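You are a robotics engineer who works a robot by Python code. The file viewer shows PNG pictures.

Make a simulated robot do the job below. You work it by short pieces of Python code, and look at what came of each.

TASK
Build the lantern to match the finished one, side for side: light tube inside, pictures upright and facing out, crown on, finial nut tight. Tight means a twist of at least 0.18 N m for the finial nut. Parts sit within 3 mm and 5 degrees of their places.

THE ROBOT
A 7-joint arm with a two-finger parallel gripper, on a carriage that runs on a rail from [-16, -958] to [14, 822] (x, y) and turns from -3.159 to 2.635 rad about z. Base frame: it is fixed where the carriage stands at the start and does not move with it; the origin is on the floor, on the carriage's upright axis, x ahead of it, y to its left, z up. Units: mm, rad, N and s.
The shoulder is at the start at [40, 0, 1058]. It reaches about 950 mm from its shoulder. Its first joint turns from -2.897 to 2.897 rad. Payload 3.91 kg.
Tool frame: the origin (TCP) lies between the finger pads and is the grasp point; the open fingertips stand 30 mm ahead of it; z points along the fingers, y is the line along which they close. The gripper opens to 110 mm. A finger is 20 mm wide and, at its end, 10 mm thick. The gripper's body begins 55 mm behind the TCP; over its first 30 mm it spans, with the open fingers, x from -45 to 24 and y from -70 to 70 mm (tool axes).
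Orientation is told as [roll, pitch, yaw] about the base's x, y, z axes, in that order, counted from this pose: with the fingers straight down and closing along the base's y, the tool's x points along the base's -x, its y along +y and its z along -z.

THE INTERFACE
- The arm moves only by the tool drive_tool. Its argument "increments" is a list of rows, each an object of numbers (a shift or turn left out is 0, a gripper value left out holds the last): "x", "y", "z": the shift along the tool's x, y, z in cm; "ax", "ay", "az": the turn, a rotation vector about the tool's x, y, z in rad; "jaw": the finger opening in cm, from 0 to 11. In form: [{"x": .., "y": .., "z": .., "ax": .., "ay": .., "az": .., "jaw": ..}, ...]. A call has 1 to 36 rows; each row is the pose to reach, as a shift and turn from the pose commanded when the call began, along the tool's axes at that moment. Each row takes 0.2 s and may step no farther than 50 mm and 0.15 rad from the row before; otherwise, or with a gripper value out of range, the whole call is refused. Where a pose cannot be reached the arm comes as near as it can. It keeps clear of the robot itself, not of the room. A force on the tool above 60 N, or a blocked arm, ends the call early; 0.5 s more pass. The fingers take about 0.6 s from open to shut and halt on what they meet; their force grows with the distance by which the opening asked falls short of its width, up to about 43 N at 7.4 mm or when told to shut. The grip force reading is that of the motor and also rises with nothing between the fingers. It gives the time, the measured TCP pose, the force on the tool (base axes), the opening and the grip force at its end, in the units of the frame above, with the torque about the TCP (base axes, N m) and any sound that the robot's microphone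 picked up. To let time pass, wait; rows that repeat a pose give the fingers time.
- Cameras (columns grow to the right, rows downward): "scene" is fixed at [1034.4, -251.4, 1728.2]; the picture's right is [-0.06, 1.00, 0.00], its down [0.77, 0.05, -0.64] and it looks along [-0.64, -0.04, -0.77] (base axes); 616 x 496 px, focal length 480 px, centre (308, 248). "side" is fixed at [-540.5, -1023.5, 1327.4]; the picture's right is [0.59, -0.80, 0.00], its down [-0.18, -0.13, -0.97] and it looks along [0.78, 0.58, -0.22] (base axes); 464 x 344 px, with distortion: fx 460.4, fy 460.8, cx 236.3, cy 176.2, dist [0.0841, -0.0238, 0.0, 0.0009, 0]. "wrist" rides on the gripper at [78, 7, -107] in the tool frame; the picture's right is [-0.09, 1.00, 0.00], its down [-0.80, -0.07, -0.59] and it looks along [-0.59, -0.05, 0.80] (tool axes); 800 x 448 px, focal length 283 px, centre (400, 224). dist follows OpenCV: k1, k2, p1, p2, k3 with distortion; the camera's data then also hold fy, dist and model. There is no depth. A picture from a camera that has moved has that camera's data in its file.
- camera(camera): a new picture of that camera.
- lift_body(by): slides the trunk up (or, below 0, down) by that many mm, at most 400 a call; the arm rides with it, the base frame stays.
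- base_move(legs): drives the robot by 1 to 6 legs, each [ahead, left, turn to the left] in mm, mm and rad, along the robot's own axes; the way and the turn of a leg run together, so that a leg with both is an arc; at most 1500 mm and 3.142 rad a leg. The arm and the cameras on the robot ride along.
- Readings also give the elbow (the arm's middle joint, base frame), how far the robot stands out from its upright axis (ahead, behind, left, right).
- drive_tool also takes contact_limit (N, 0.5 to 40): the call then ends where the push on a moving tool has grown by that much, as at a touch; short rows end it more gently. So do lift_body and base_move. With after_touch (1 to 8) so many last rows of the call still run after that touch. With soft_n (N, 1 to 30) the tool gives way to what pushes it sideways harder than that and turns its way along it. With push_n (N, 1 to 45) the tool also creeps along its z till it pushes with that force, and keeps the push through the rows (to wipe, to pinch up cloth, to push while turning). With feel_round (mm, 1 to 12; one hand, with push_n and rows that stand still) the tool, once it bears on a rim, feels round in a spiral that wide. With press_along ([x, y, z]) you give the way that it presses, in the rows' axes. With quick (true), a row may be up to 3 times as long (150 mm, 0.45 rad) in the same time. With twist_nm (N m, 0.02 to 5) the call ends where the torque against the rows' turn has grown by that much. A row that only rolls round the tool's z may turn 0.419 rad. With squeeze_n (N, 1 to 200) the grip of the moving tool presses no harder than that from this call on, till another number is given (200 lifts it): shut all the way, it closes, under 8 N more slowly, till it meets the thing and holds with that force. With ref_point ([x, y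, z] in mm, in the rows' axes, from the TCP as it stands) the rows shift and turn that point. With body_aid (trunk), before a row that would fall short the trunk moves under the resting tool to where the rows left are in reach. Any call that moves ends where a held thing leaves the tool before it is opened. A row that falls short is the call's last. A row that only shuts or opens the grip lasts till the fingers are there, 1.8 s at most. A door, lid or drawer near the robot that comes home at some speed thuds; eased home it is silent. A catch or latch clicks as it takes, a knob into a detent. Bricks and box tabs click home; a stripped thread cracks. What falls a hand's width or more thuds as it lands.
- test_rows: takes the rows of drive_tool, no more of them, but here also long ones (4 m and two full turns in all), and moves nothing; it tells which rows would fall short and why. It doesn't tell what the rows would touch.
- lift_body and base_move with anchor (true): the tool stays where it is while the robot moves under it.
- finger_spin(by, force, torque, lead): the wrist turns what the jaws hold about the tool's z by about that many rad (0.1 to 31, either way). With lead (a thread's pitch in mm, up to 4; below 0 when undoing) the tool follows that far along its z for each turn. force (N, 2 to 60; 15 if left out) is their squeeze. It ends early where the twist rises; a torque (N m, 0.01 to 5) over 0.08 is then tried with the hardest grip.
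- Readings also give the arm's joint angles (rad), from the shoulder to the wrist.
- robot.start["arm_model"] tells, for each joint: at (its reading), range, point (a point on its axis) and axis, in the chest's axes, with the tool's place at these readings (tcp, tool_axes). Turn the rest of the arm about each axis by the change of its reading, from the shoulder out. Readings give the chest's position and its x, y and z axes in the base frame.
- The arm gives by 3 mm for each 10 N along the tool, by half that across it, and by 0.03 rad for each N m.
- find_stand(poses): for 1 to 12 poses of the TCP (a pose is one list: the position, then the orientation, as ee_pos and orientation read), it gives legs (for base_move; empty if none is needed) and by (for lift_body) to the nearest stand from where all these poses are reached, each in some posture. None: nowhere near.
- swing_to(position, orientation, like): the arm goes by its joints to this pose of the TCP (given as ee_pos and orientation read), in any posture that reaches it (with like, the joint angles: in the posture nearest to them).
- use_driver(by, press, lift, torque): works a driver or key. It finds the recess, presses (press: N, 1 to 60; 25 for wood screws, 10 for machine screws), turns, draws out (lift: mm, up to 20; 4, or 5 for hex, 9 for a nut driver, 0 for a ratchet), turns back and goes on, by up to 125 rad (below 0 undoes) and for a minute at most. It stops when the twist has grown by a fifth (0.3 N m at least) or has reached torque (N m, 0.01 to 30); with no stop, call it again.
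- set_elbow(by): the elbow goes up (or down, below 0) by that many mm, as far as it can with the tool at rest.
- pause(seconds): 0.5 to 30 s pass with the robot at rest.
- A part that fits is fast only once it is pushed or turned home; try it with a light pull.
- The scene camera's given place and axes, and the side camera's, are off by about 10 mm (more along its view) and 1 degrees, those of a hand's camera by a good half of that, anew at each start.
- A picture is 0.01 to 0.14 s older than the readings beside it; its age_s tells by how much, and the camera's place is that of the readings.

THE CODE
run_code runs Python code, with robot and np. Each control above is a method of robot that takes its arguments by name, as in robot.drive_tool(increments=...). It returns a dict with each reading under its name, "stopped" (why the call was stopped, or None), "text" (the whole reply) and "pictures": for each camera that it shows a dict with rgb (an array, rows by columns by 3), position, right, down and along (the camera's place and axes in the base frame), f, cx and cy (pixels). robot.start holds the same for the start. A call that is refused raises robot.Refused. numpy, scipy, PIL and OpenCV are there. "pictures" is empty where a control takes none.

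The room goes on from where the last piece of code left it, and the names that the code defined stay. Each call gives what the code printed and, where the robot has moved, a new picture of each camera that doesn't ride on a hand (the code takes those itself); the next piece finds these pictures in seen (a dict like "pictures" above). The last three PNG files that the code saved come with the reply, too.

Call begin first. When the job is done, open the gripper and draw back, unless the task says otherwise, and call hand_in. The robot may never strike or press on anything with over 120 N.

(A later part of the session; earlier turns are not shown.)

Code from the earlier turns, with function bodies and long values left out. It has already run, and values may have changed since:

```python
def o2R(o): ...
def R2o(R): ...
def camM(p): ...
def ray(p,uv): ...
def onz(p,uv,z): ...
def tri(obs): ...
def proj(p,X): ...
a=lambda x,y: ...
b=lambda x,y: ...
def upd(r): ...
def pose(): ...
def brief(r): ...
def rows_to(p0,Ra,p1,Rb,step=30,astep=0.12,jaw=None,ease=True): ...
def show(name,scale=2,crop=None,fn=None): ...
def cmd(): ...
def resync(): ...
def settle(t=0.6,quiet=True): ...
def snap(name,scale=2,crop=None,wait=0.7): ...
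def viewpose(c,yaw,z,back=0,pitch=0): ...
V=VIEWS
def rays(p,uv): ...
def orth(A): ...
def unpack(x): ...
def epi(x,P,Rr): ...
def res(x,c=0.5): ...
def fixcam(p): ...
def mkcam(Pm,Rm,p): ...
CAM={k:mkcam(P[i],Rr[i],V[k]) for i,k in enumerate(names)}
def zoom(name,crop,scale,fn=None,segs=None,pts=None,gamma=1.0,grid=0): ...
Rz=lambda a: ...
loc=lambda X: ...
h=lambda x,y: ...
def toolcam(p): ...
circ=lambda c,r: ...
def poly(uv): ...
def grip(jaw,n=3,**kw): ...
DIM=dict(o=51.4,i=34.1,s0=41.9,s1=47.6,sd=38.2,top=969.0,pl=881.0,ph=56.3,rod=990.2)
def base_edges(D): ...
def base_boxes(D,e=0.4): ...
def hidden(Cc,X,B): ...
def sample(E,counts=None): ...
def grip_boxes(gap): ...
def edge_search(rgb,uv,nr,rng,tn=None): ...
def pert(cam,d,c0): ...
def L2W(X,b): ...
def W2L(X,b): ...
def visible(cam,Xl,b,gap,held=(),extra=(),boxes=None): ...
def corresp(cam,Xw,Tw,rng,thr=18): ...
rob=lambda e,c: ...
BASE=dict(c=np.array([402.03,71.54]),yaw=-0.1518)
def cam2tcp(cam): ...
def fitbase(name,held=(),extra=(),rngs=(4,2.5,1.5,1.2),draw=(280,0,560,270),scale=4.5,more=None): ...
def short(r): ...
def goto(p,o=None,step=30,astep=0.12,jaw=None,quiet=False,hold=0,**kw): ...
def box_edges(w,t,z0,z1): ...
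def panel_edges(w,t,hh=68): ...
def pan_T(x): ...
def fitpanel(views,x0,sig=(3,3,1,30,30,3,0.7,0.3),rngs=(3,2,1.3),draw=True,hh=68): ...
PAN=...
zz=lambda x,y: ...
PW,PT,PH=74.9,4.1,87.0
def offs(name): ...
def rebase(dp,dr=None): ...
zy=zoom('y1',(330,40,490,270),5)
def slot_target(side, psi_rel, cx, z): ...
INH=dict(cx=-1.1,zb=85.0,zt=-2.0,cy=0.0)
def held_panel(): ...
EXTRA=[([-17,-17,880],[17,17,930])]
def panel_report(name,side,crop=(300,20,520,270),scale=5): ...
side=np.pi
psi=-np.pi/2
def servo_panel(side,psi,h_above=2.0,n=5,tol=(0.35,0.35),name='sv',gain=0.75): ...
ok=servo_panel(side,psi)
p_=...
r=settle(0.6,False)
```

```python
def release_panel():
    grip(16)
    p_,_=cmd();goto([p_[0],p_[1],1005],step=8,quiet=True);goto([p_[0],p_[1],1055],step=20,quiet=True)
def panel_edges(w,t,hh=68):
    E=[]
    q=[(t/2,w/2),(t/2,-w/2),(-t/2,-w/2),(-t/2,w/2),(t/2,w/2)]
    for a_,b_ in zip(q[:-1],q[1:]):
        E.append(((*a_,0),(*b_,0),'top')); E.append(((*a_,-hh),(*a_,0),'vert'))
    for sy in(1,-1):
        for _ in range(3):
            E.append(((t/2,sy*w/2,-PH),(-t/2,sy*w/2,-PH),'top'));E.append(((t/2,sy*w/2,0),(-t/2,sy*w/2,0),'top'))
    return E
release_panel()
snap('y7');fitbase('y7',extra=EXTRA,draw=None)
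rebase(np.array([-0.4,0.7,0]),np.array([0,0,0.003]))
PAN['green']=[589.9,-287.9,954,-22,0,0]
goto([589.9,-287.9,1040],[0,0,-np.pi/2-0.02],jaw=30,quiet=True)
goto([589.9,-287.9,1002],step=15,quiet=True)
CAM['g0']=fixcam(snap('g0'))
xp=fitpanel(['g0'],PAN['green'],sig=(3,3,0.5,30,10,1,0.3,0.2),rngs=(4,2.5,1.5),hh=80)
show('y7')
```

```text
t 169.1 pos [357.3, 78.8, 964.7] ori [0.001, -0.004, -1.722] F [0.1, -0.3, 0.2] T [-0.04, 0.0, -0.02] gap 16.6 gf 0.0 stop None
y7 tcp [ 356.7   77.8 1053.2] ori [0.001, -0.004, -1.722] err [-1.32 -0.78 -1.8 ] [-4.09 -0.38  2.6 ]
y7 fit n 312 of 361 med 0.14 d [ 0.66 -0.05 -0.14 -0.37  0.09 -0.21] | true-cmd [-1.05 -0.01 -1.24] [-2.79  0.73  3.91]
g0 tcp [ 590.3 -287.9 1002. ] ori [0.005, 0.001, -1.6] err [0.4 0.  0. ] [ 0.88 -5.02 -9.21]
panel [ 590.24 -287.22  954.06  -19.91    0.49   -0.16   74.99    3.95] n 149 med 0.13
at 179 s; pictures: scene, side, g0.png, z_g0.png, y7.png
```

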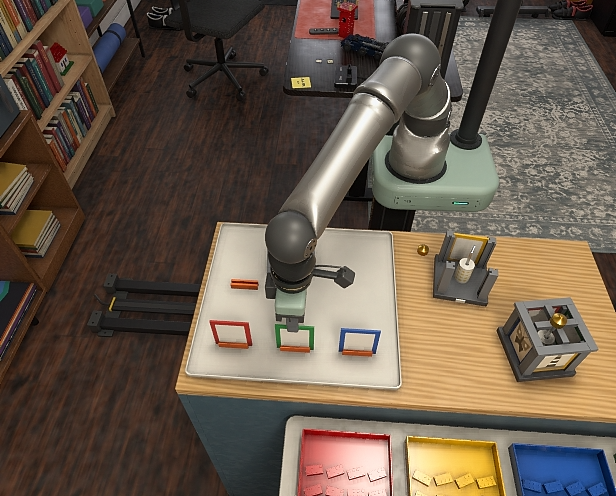

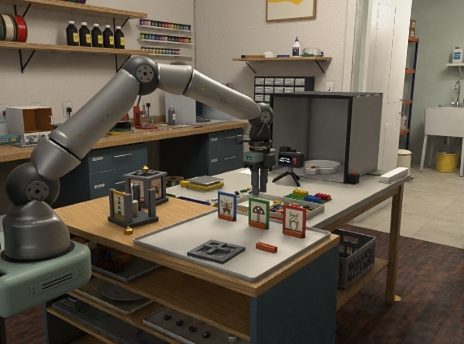

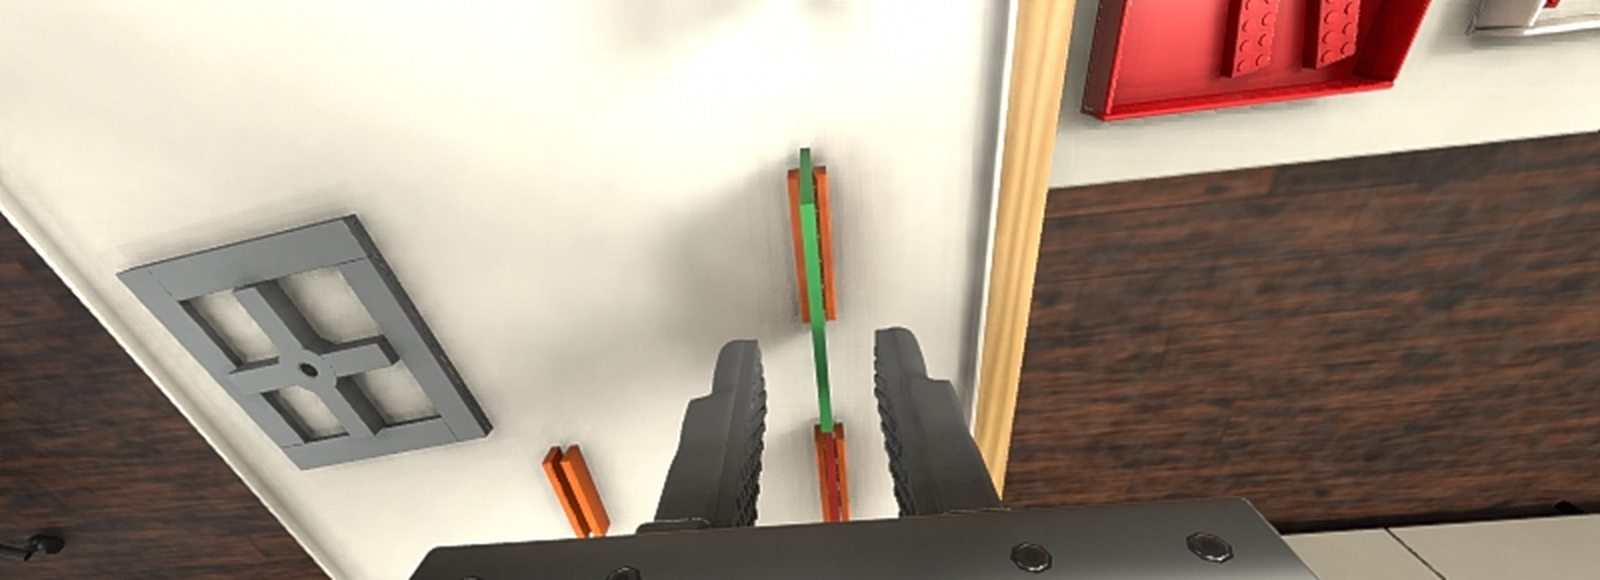

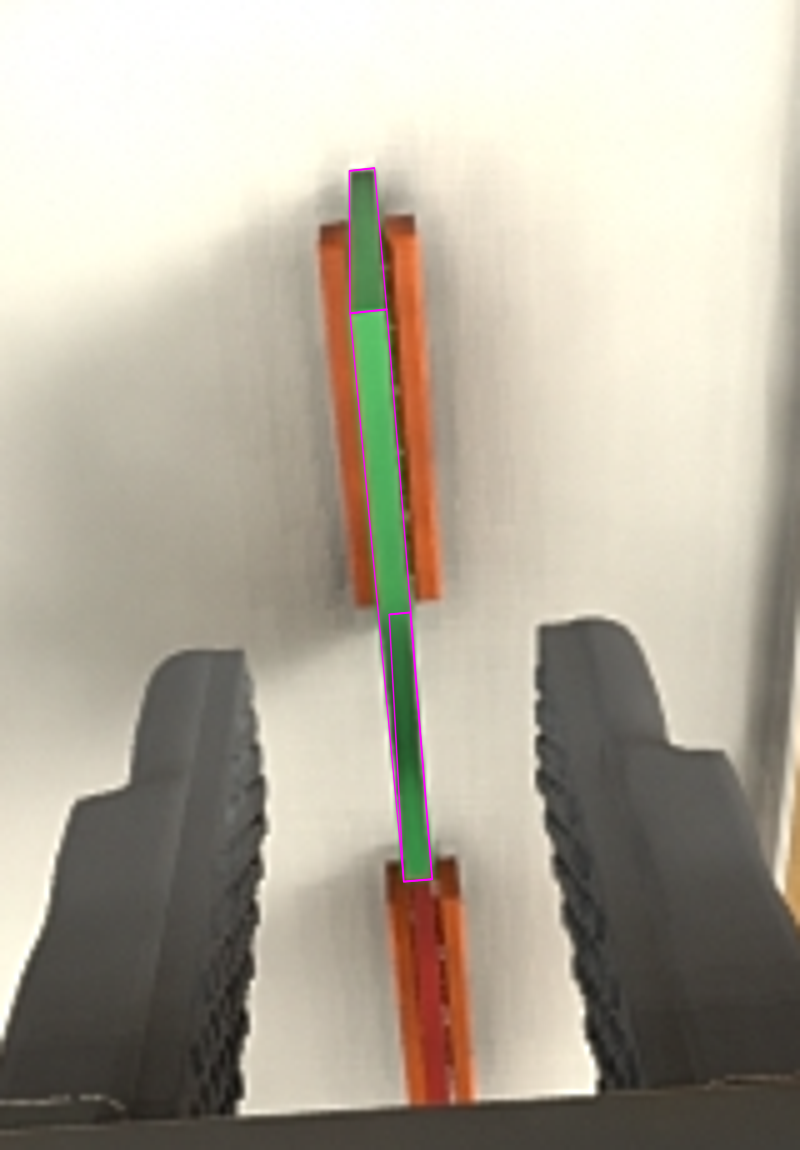

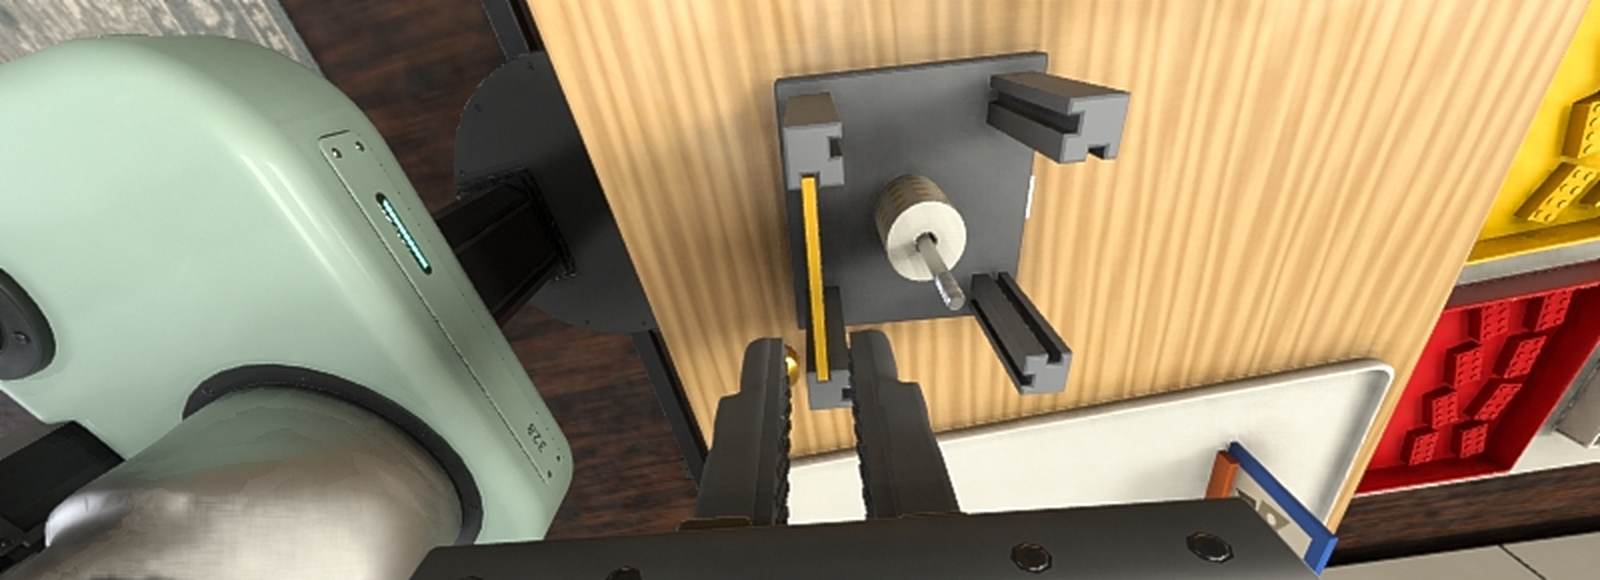

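```python
RF=o2R([0,0,-np.pi/2])
def inhand(name,ztop,cx0=0.0):
    tc=toolcam(V[name]); k=name+'_h'
    CAM[k]=mkcam(RF@tc['position'],RF@camM(tc).T,V[name]); V[k]=V[name]
    x=fitpanel([k],[0,cx0,ztop,0,0,0],sig=(1,3,0.3,8,8,4,0.01,0.1),rngs=(4,2.5,1.5),hh=80)
    t,Rr=pan_T(x); b=t+Rr@np.array([0,0,-PH])
    INH.update(cx=b[1],cy=b[0],zb=-b[2],zt=-t[2]);print(INH)
def pick_panel(xp,psi,tag):
    dp,dr=offs(tag+'0');print('offs',dp,dr*1000)
    Rb=o2R([0,0,psi+xp[3]/1000-0.5*dr[2]])
    goto(np.array([xp[0],xp[1],951.5])-np.r_[dp[:2]*0.7,0],Rb,step=12,jaw=22,hold=1,quiet=True)
    CAM[tag+'1']=fixcam(snap(tag+'1'))
    tp,tR=cam2tcp(CAM[tag+'1']);print('panel top in tool',tR.T@(xp[:3]-tp))
    grip(0,squeeze_n=30)
    p_,_=cmd()
    r=goto(p_+[0,0,30],step=3,contact_limit=8)
    snap(tag+'2')
    ztop=954-0.5*(tp[2]+951.5)
    inhand(tag+'2',ztop,(tR.T@(xp[:3]-tp))[0])
pick_panel(xp,-np.pi/2,'g')
```

```text
offs [-0.28  0.11  0.55] [ 1.13 -4.42 -8.51]
g1 tcp [ 589.3 -288.   948.2] ori [0.002, 0.003, -1.589] err [-1.14 -0.7  -3.3 ] [ 2.97 -2.05 -2.55]
panel top in tool [ 1.54  1.13 -4.71]
t 182.9 pos [589.4, -288.1, 948.2] ori [0.004, 0.003, -1.589] F [0.1, -0.4, -0.3] T [-0.02, 0.02, 0.04] gap 3.2 gf 26.9 stop None
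t 185.6 pos [589.6, -287.7, 981.0] ori [0.002, 0.003, -1.589] F [-0.3, -0.4, -1.0] T [0.02, -0.03, -0.01] gap 3.2 gf 26.7 stop None
g2 tcp [ 589.7 -287.7  980.8] ori [0.002, 0.003, -1.589] err [-0.74 -0.4  -0.7 ] [ 2.97 -2.05 -2.55]
panel [-0.18  0.49  3.55 -8.43 -0.76 -2.1  74.9   4.05] n 61 med 0.13
{'cx': np.float64(0.31160581187810205), 'zb': np.float64(83.45471454079605), 'zt': np.float64(-3.5450686568958845), 'cy': np.float64(-0.11773388136614565)}
at 186 s; pictures: scene, side, g1.png, g2.png, z_g2_h.png
```

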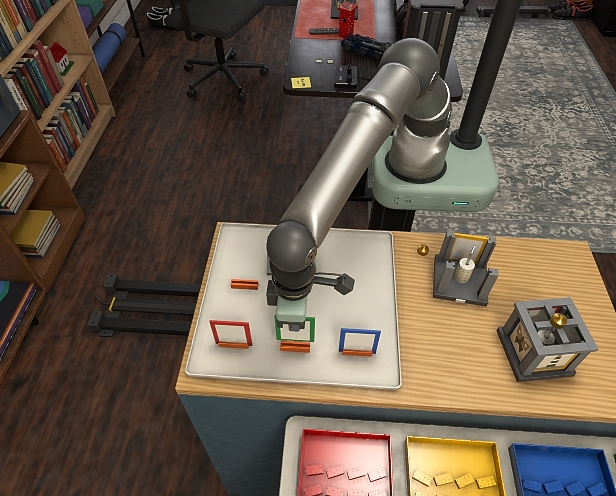

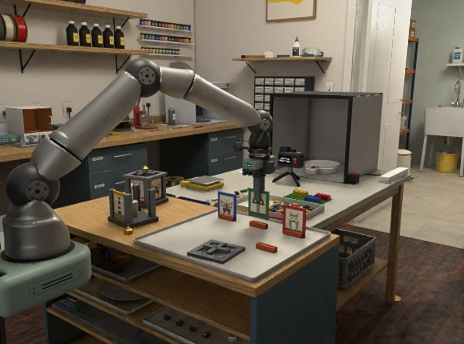

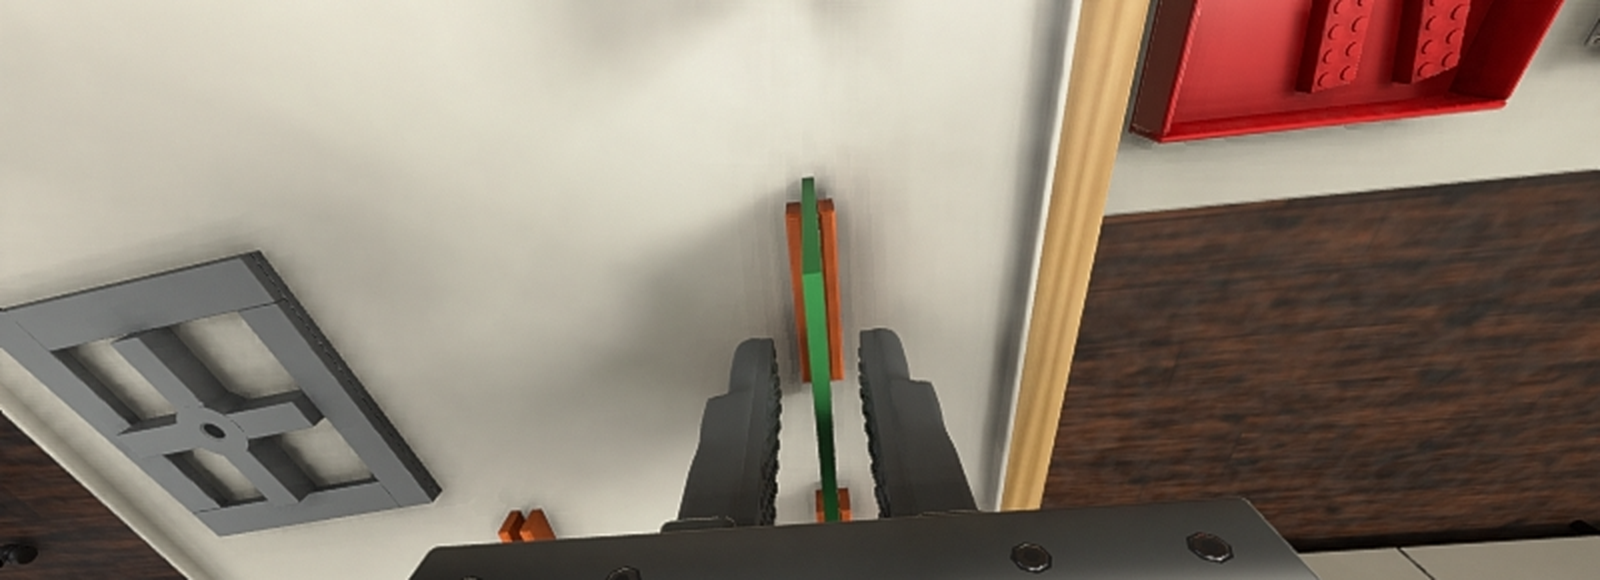

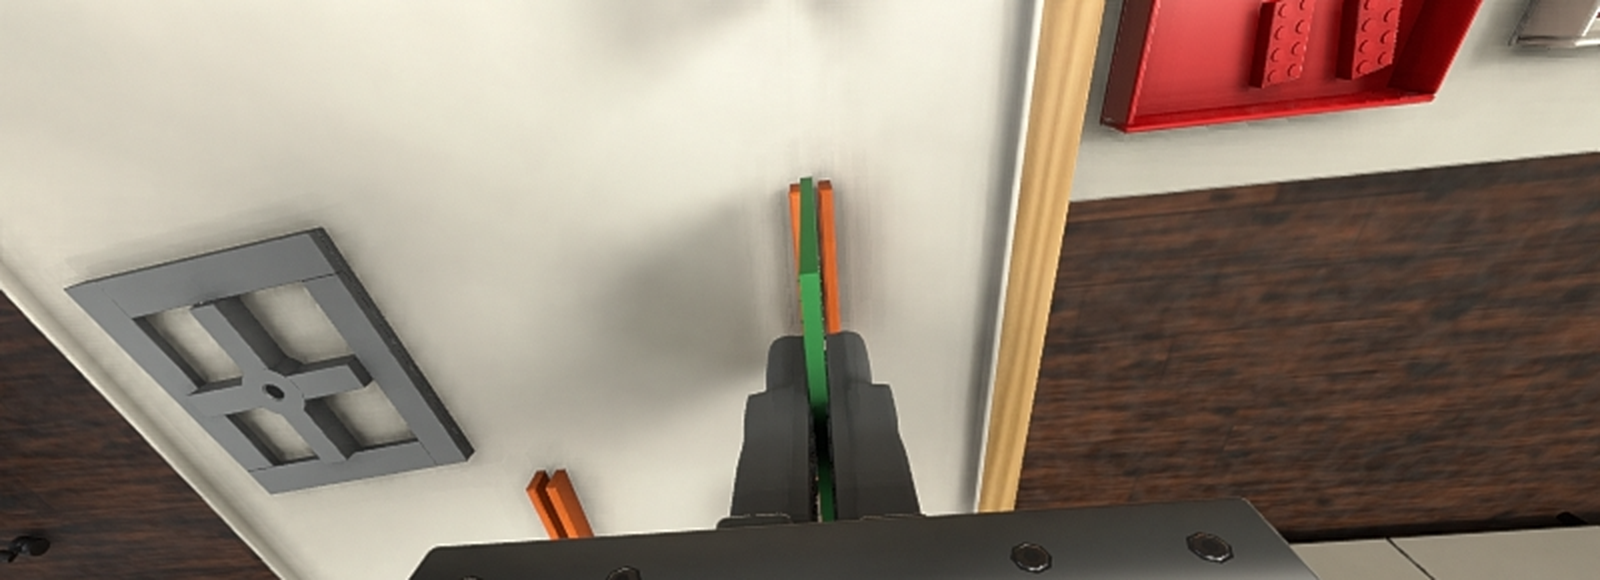

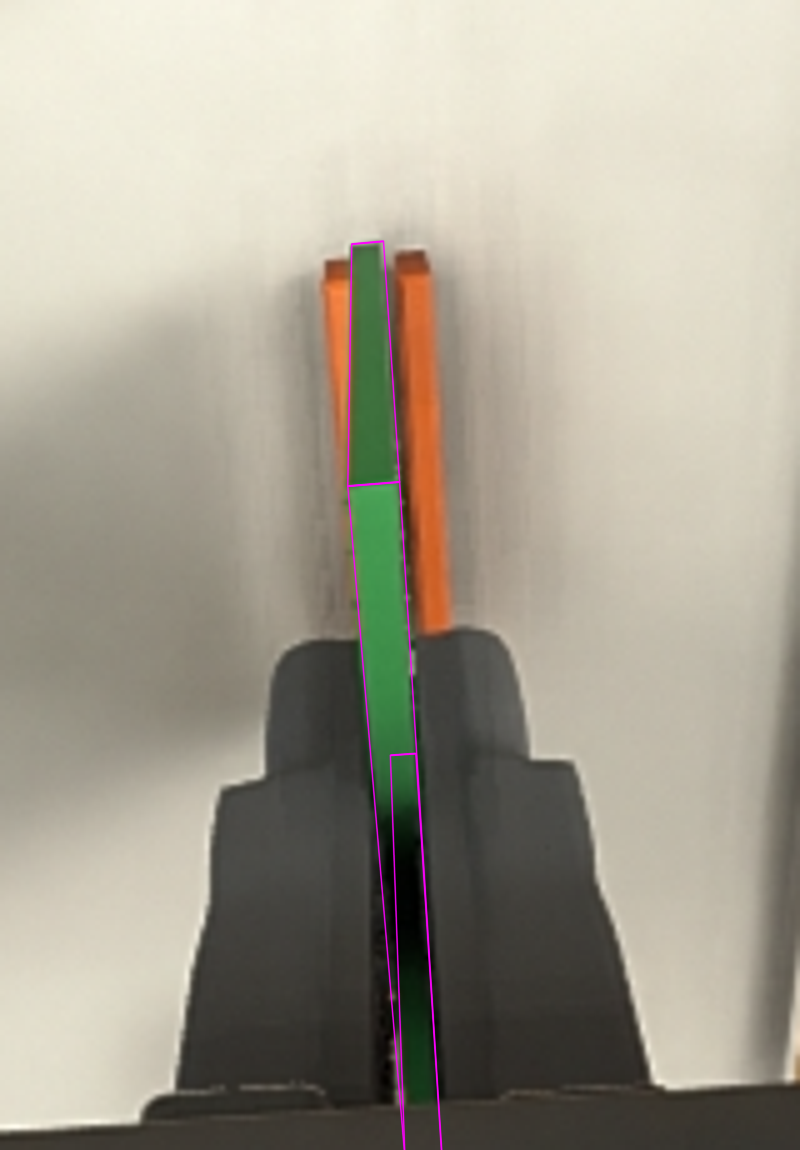

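```python
tc=toolcam(V['g2']);nb=onz(tc,zy(366,246),83.5);print(nb,onz(tc,zy(374,484),-3.5))
INH.update(cx=nb[0]-PW/2+0.1,cy=0.0)
def carry_panel(side,psi):
    p_,_=cmd()
    goto([p_[0],p_[1],1090],step=20,quiet=True)
    tp_,tR_=slot_target(side,psi,INH['cx'],1090)
    goto(tp_,tR_,quiet=True)
    goto([*tp_[:2],DIM['top']+INH['zb']+6],step=8,quiet=True)
side=-np.pi/2;psi=0
carry_panel(side,psi)
ok=servo_panel(side,psi,n=4,tol=(0.5,0.5),gain=0.6)
```

```text
[37.34  0.02 83.5 ] [37.92  0.19 -3.5 ]
sv tcp [ 395.6   27.3 1056.9] ori [0.002, -0.005, -0.156] err [ 0.38  0.19 -1.15] [ 1.21 -5.25 -4.19]
sv fit n 247 of 306 med 0.13 d [-1.11  0.09 -0.16 -0.3  -0.31 -0.8 ] | true-cmd [-1.37  0.39 -1.39] [ 1.87 -3.78 -4.64]
 bottom ends (out-slot, along, z-top): [[-0.56, -38.58, 4.48], [-0.21, 36.32, 4.74]] err [-0.38 -1.13] tool z lean [-2.41  3.46]
sv tcp [ 396.1   26.9 1053.9] ori [0.002, -0.005, -0.156] err [ 0.24  0.12 -1.54] [ 1.21 -5.25 -4.19]
sv fit n 249 of 309 med 0.13 d [ 0.33  0.59 -0.   -0.84 -0.31 -0.51] | true-cmd [-0.86 -0.23 -1.  ] [ 1.19 -3.18 -4.63]
 bottom ends (out-slot, along, z-top): [[0.27, -37.34, 2.28], [0.62, 37.56, 2.5]] err [0.44 0.11] tool z lean [-1.65  2.97]
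aligned
at 196 s; pictures: scene, side, sv.png, z_sv.png
```

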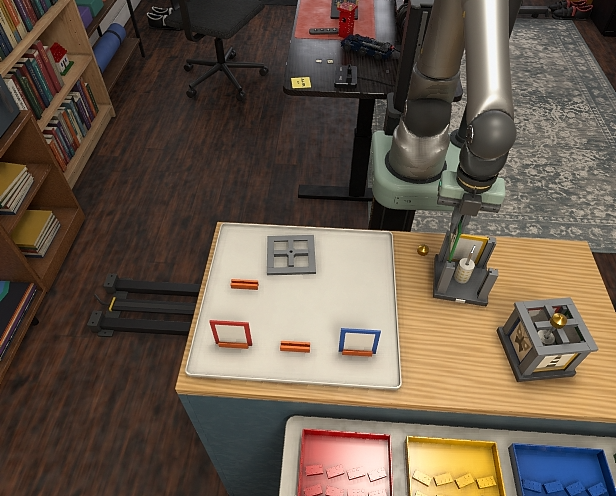

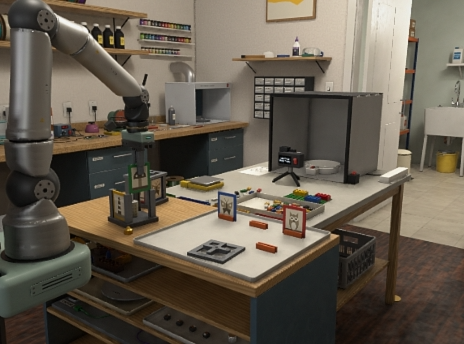

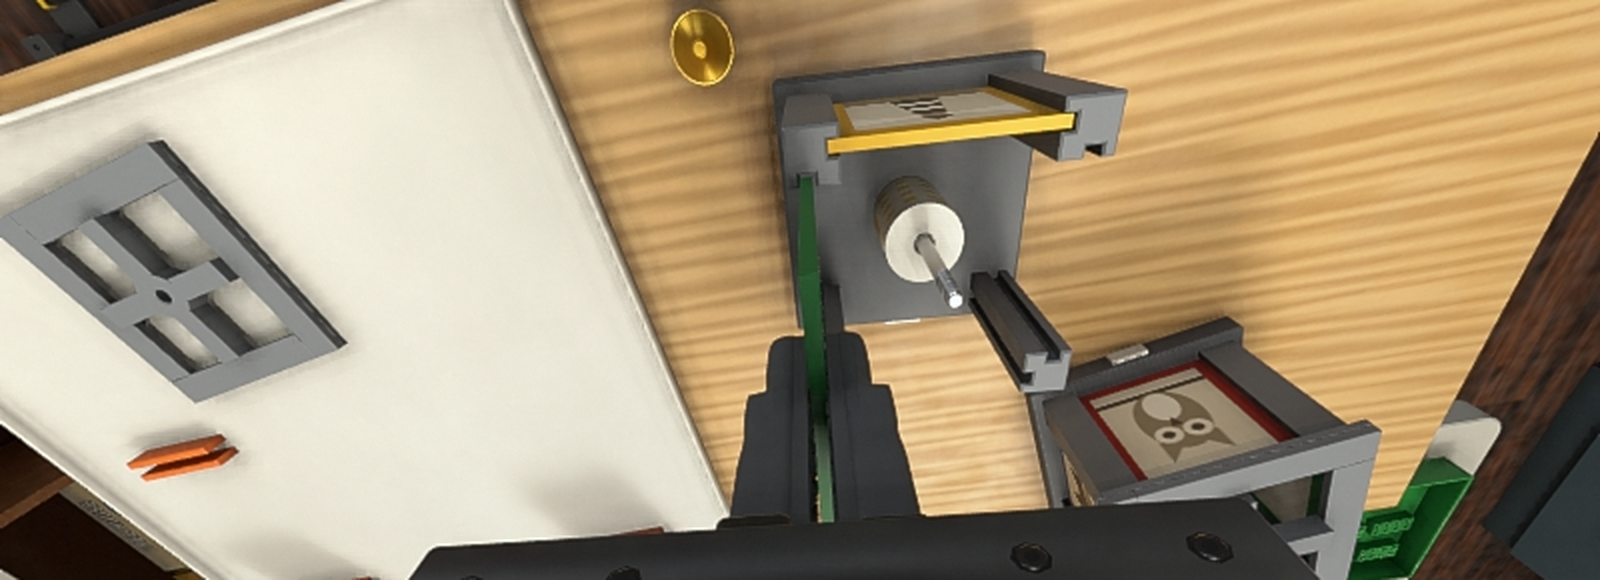

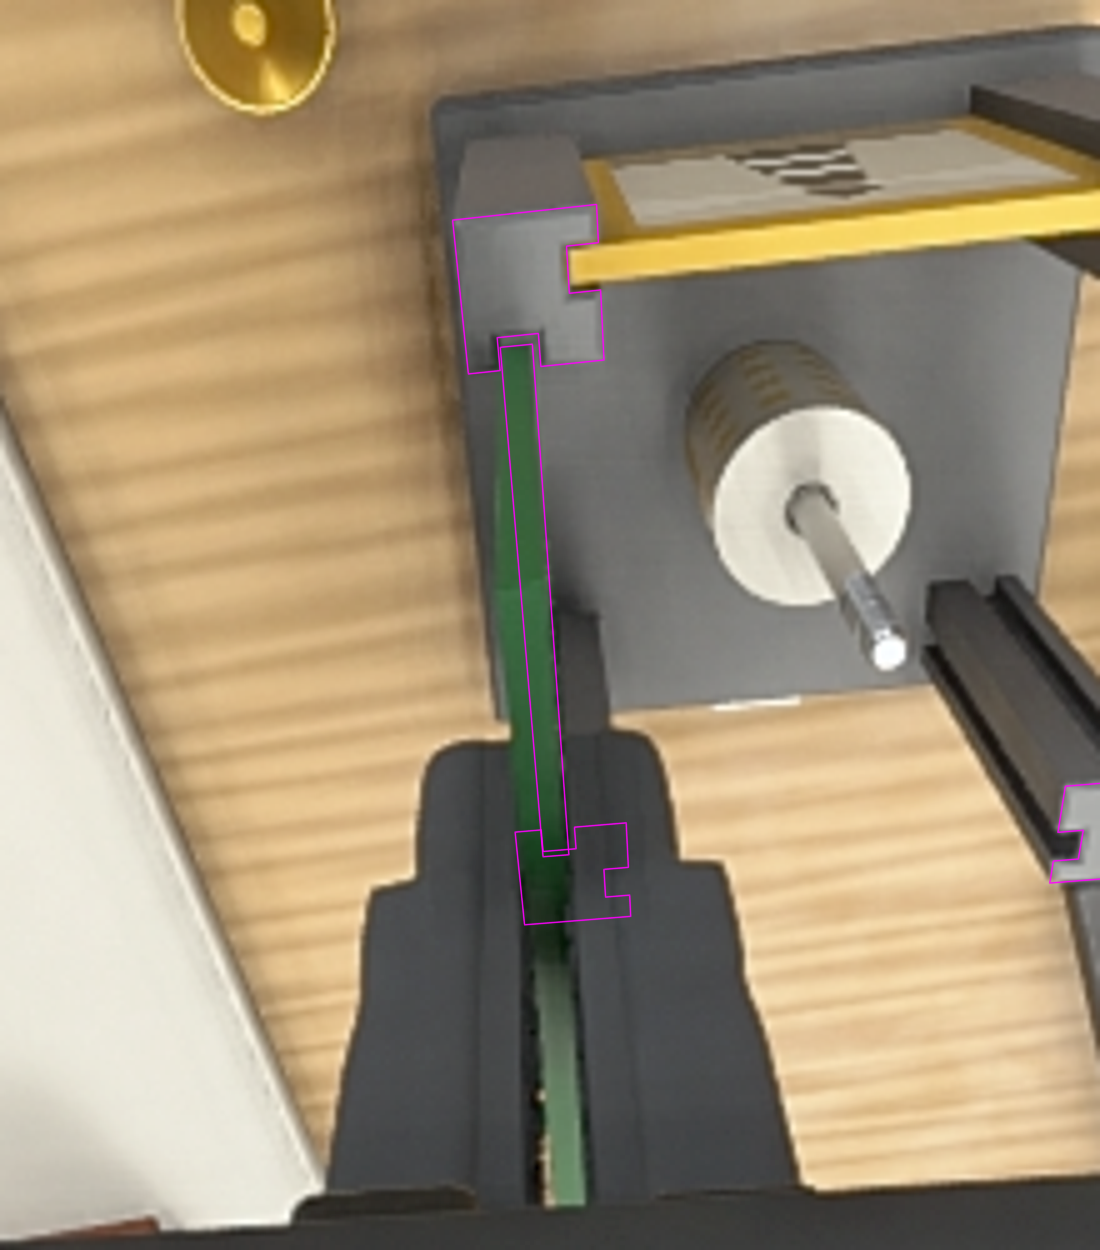

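```python
def insert_panel(side,tag):
    p_,_=cmd();r=goto(p_+[0,0,-10],step=1,contact_limit=6)
    snap(tag+'5');e,_=panel_report(tag+'5',side)
    if r['stopped']: return False
    zend=881+INH['zb']
    p_,_=cmd();r=goto([p_[0]-0.5*e[0],p_[1]-0.5*e[1],zend+6],step=4,contact_limit=8)
    if not r['stopped']:
        p_,_=cmd();r=goto([p_[0],p_[1],zend-5],step=1,contact_limit=6)
    r=settle(0.6,False);short(r)
    snap(tag+'6',wait=0);panel_report(tag+'6',side,crop=(260,0,600,270),scale=4)
    return True
insert_panel(side,'g')
```

```text
t 198.3 pos [395.8, 25.5, 1044.0] ori [0.002, -0.005, -0.154] F [0.7, -0.2, -0.3] T [-0.01, 0.01, 0.01] gap 3.2 gf 26.8 stop None
g5 tcp [ 395.7   25.5 1044.1] ori [0.002, -0.005, -0.154] err [-0.16 -1.28 -1.34] [ 1.22 -5.25 -2.19]
g5 fit n 235 of 303 med 0.12 d [ 0.33  0.71  0.15  0.14 -0.18 -2.2 ] | true-cmd [-0.55  0.04 -0.67] [ 1.51 -3.4  -4.73]
 bottom ends (out-slot, along, z-top): [[-0.07, -37.06, -7.4], [0.28, 37.84, -7.17]] err [0.11 0.39] tool z lean [-2.    3.13]
t 203.6 pos [396.1, 26.6, 969.2] ori [0.002, -0.005, -0.154] F [0.0, -0.7, -0.5] T [0.0, 0.0, -0.02] gap 3.2 gf 26.4 stop None
t 206.1 pos [395.7, 26.7, 964.3] ori [0.002, -0.003, -0.154] F [0.0, 0.6, -0.1] T [-0.02, 0.03, 0.04] gap 3.2 gf 26.7 stop stopped in row 10: the force on the tool changed by as much as was asked; the commanded pose now lies on the row's line, as far along as the tool got
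stopped in row 10: the force on the tool changed by as much as was asked; the commanded pose now lies on the row's line, as far along as the tool got
t 206.7 pos [395.6, 26.7, 964.3] ori [0.002, -0.003, -0.154] F [0.0, -0.7, -0.6] T [-0.01, 0.02, 0.02] gap 3.2 gf 26.3 stop None
mean force: [0.09, 0.5, 0.09]
g6 tcp [395.6  26.7 964.3] ori [0.002, -0.003, -0.154] err [-0.07 -0.16  0.  ] [ 1.52 -3.27 -2.2 ]
g6 fit n 164 of 226 med 0.14 d [ 0.51  0.24 -0.25 -0.03  0.43  0.01] | true-cmd [-0.15  0.06  0.4 ] [ 1.74 -2.28 -3.34]
 bottom ends (out-slot, along, z-top): [[-0.16, -36.95, -87.43], [0.09, 37.95, -87.28]] err [-0.03  0.5 ] tool z lean [-2.07  1.99]
at 207 s; pictures: scene, side, z_g5.png, g6.png, z_g6.png
```

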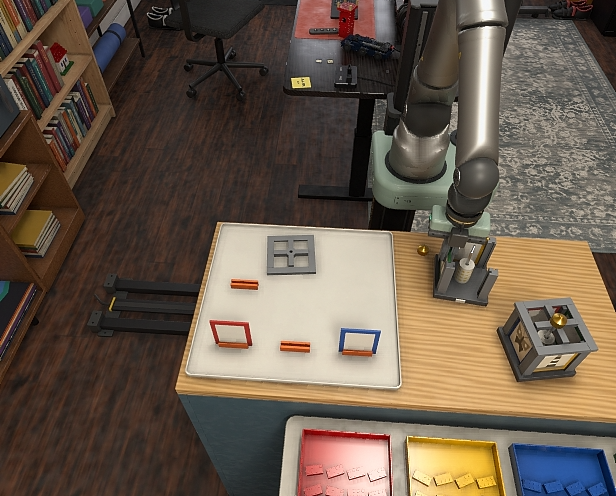

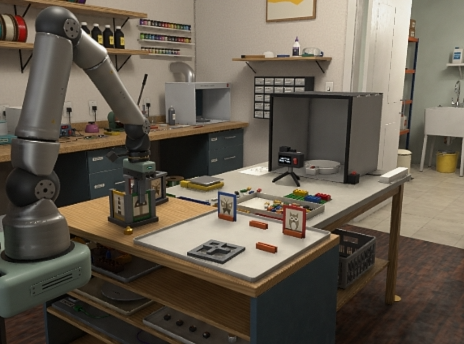

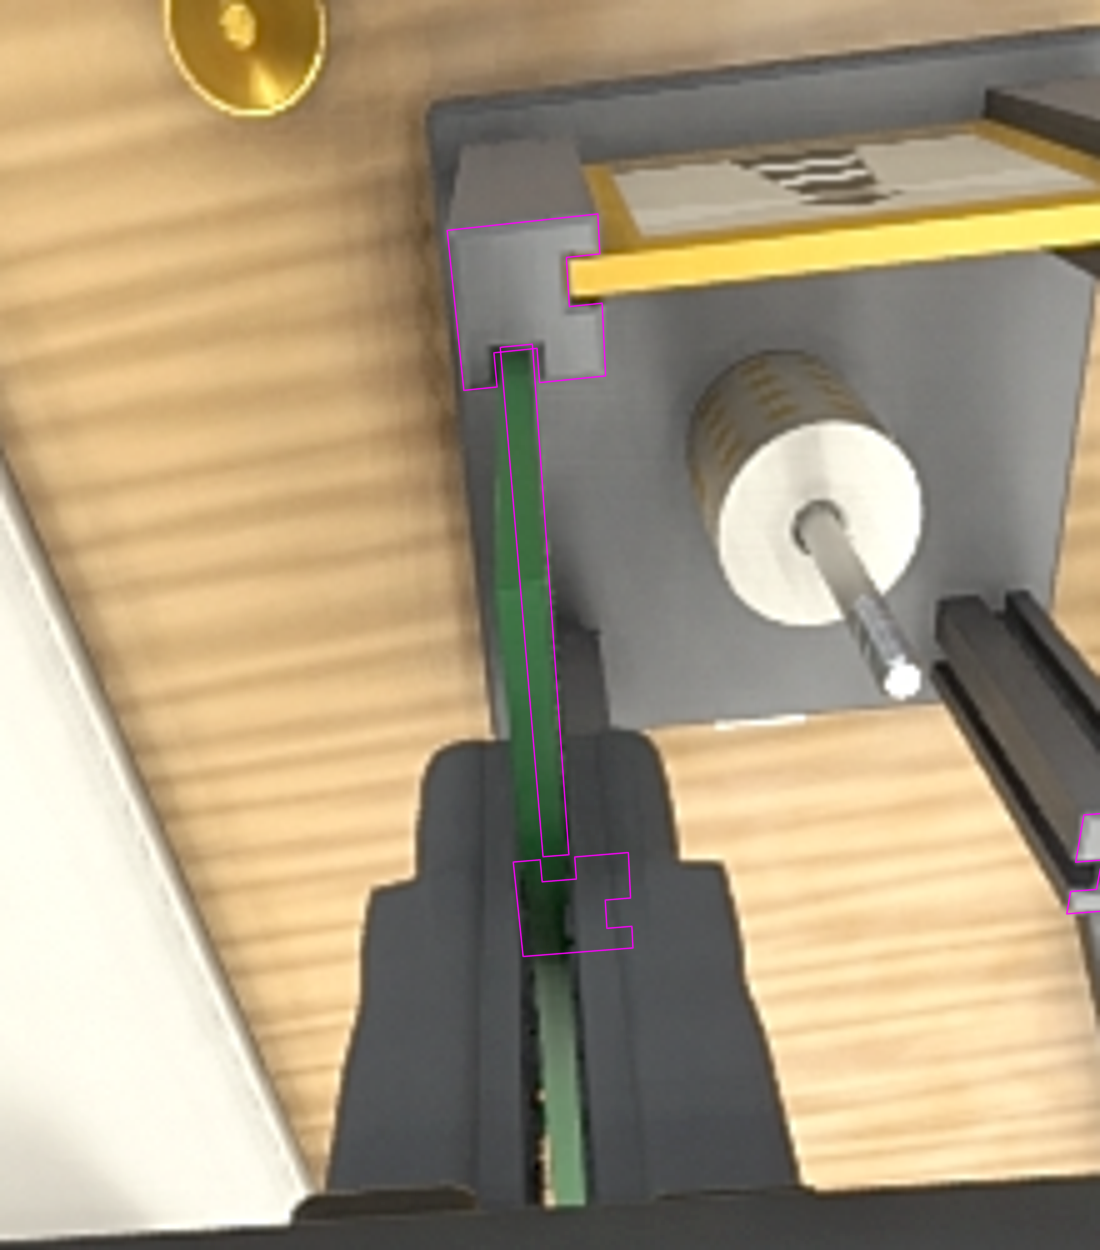

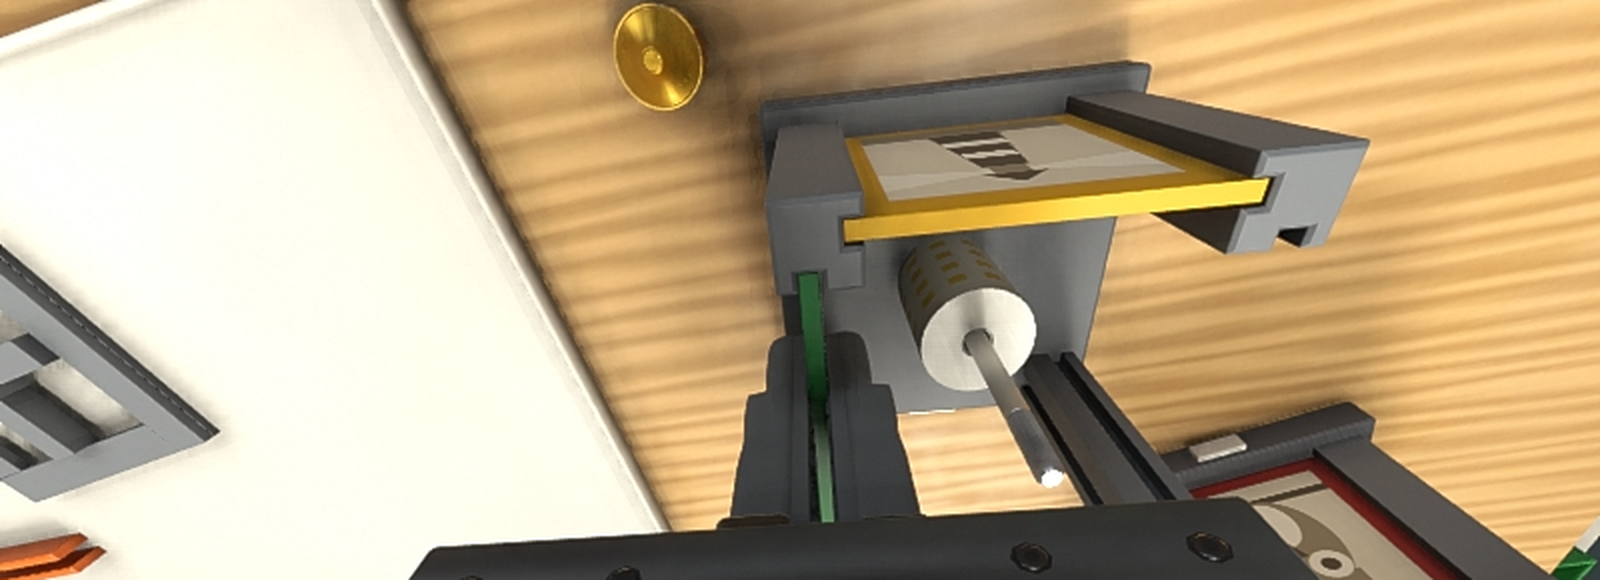

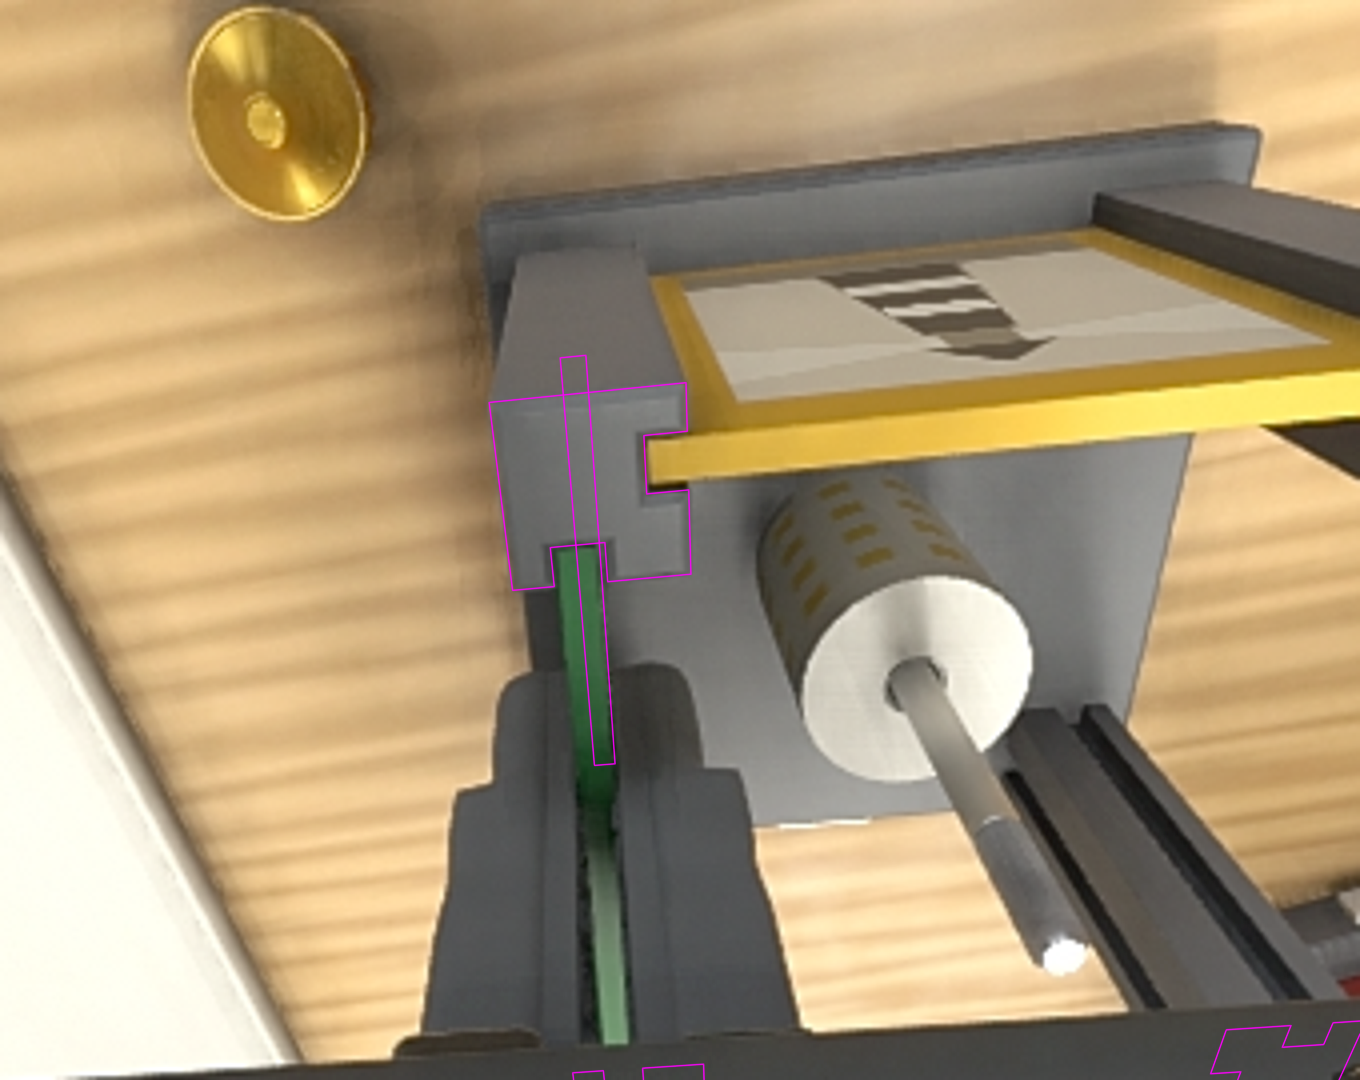

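```python
release_panel()
EXTRA+= [([-47.3,-37.6,880],[-42.6,37.6,967.5]),([-37.6,-47.3,880],[37.6,-42.6,967.5])]
snap('g7');fitbase('g7',extra=EXTRA,draw=None)
PAN['blue']=[592.5,-163.5,954,-20,0,0]
goto([592.5,-163.5,1045],[0,0,np.pi/2-0.02],jaw=30,quiet=True)
goto([592.5,-163.5,1002],step=15,quiet=True)
CAM['u0']=fixcam(snap('u0'))
xp=fitpanel(['u0'],PAN['blue'],sig=(3,3,0.5,30,10,1,0.3,0.2),rngs=(4,2.5,1.5),hh=80)
show('g7')
```

```text
t 207.6 pos [394.6, 27.4, 964.2] ori [0.002, -0.003, -0.154] F [0.4, 0.4, -0.2] T [0.03, 0.03, -0.01] gap 16.3 gf 0.0 stop None
g7 tcp [ 395.5   27.2 1056.5] ori [0.002, -0.003, -0.154] err [-0.17  0.34  1.5 ] [ 1.52 -3.27 -2.2 ]
g7 fit n 305 of 361 med 0.15 d [ 0.1   0.58 -0.38  0.27 -0.69 -0.94] | true-cmd [-0.36  1.12  0.76] [ 1.5  -3.31 -3.78]
u0 tcp [ 591.4 -164.  1002.6] ori [-0.003, -0.001, 1.546] err [-1.1 -0.5  0.6] [ 0.93 -3.02 -4.8 ]
panel [ 591.15 -162.46  953.86  -24.75   -4.56    0.01   74.78    4.21] n 151 med 0.16
at 218 s; pictures: scene, side, u0.png, z_u0.png, g7.png
```

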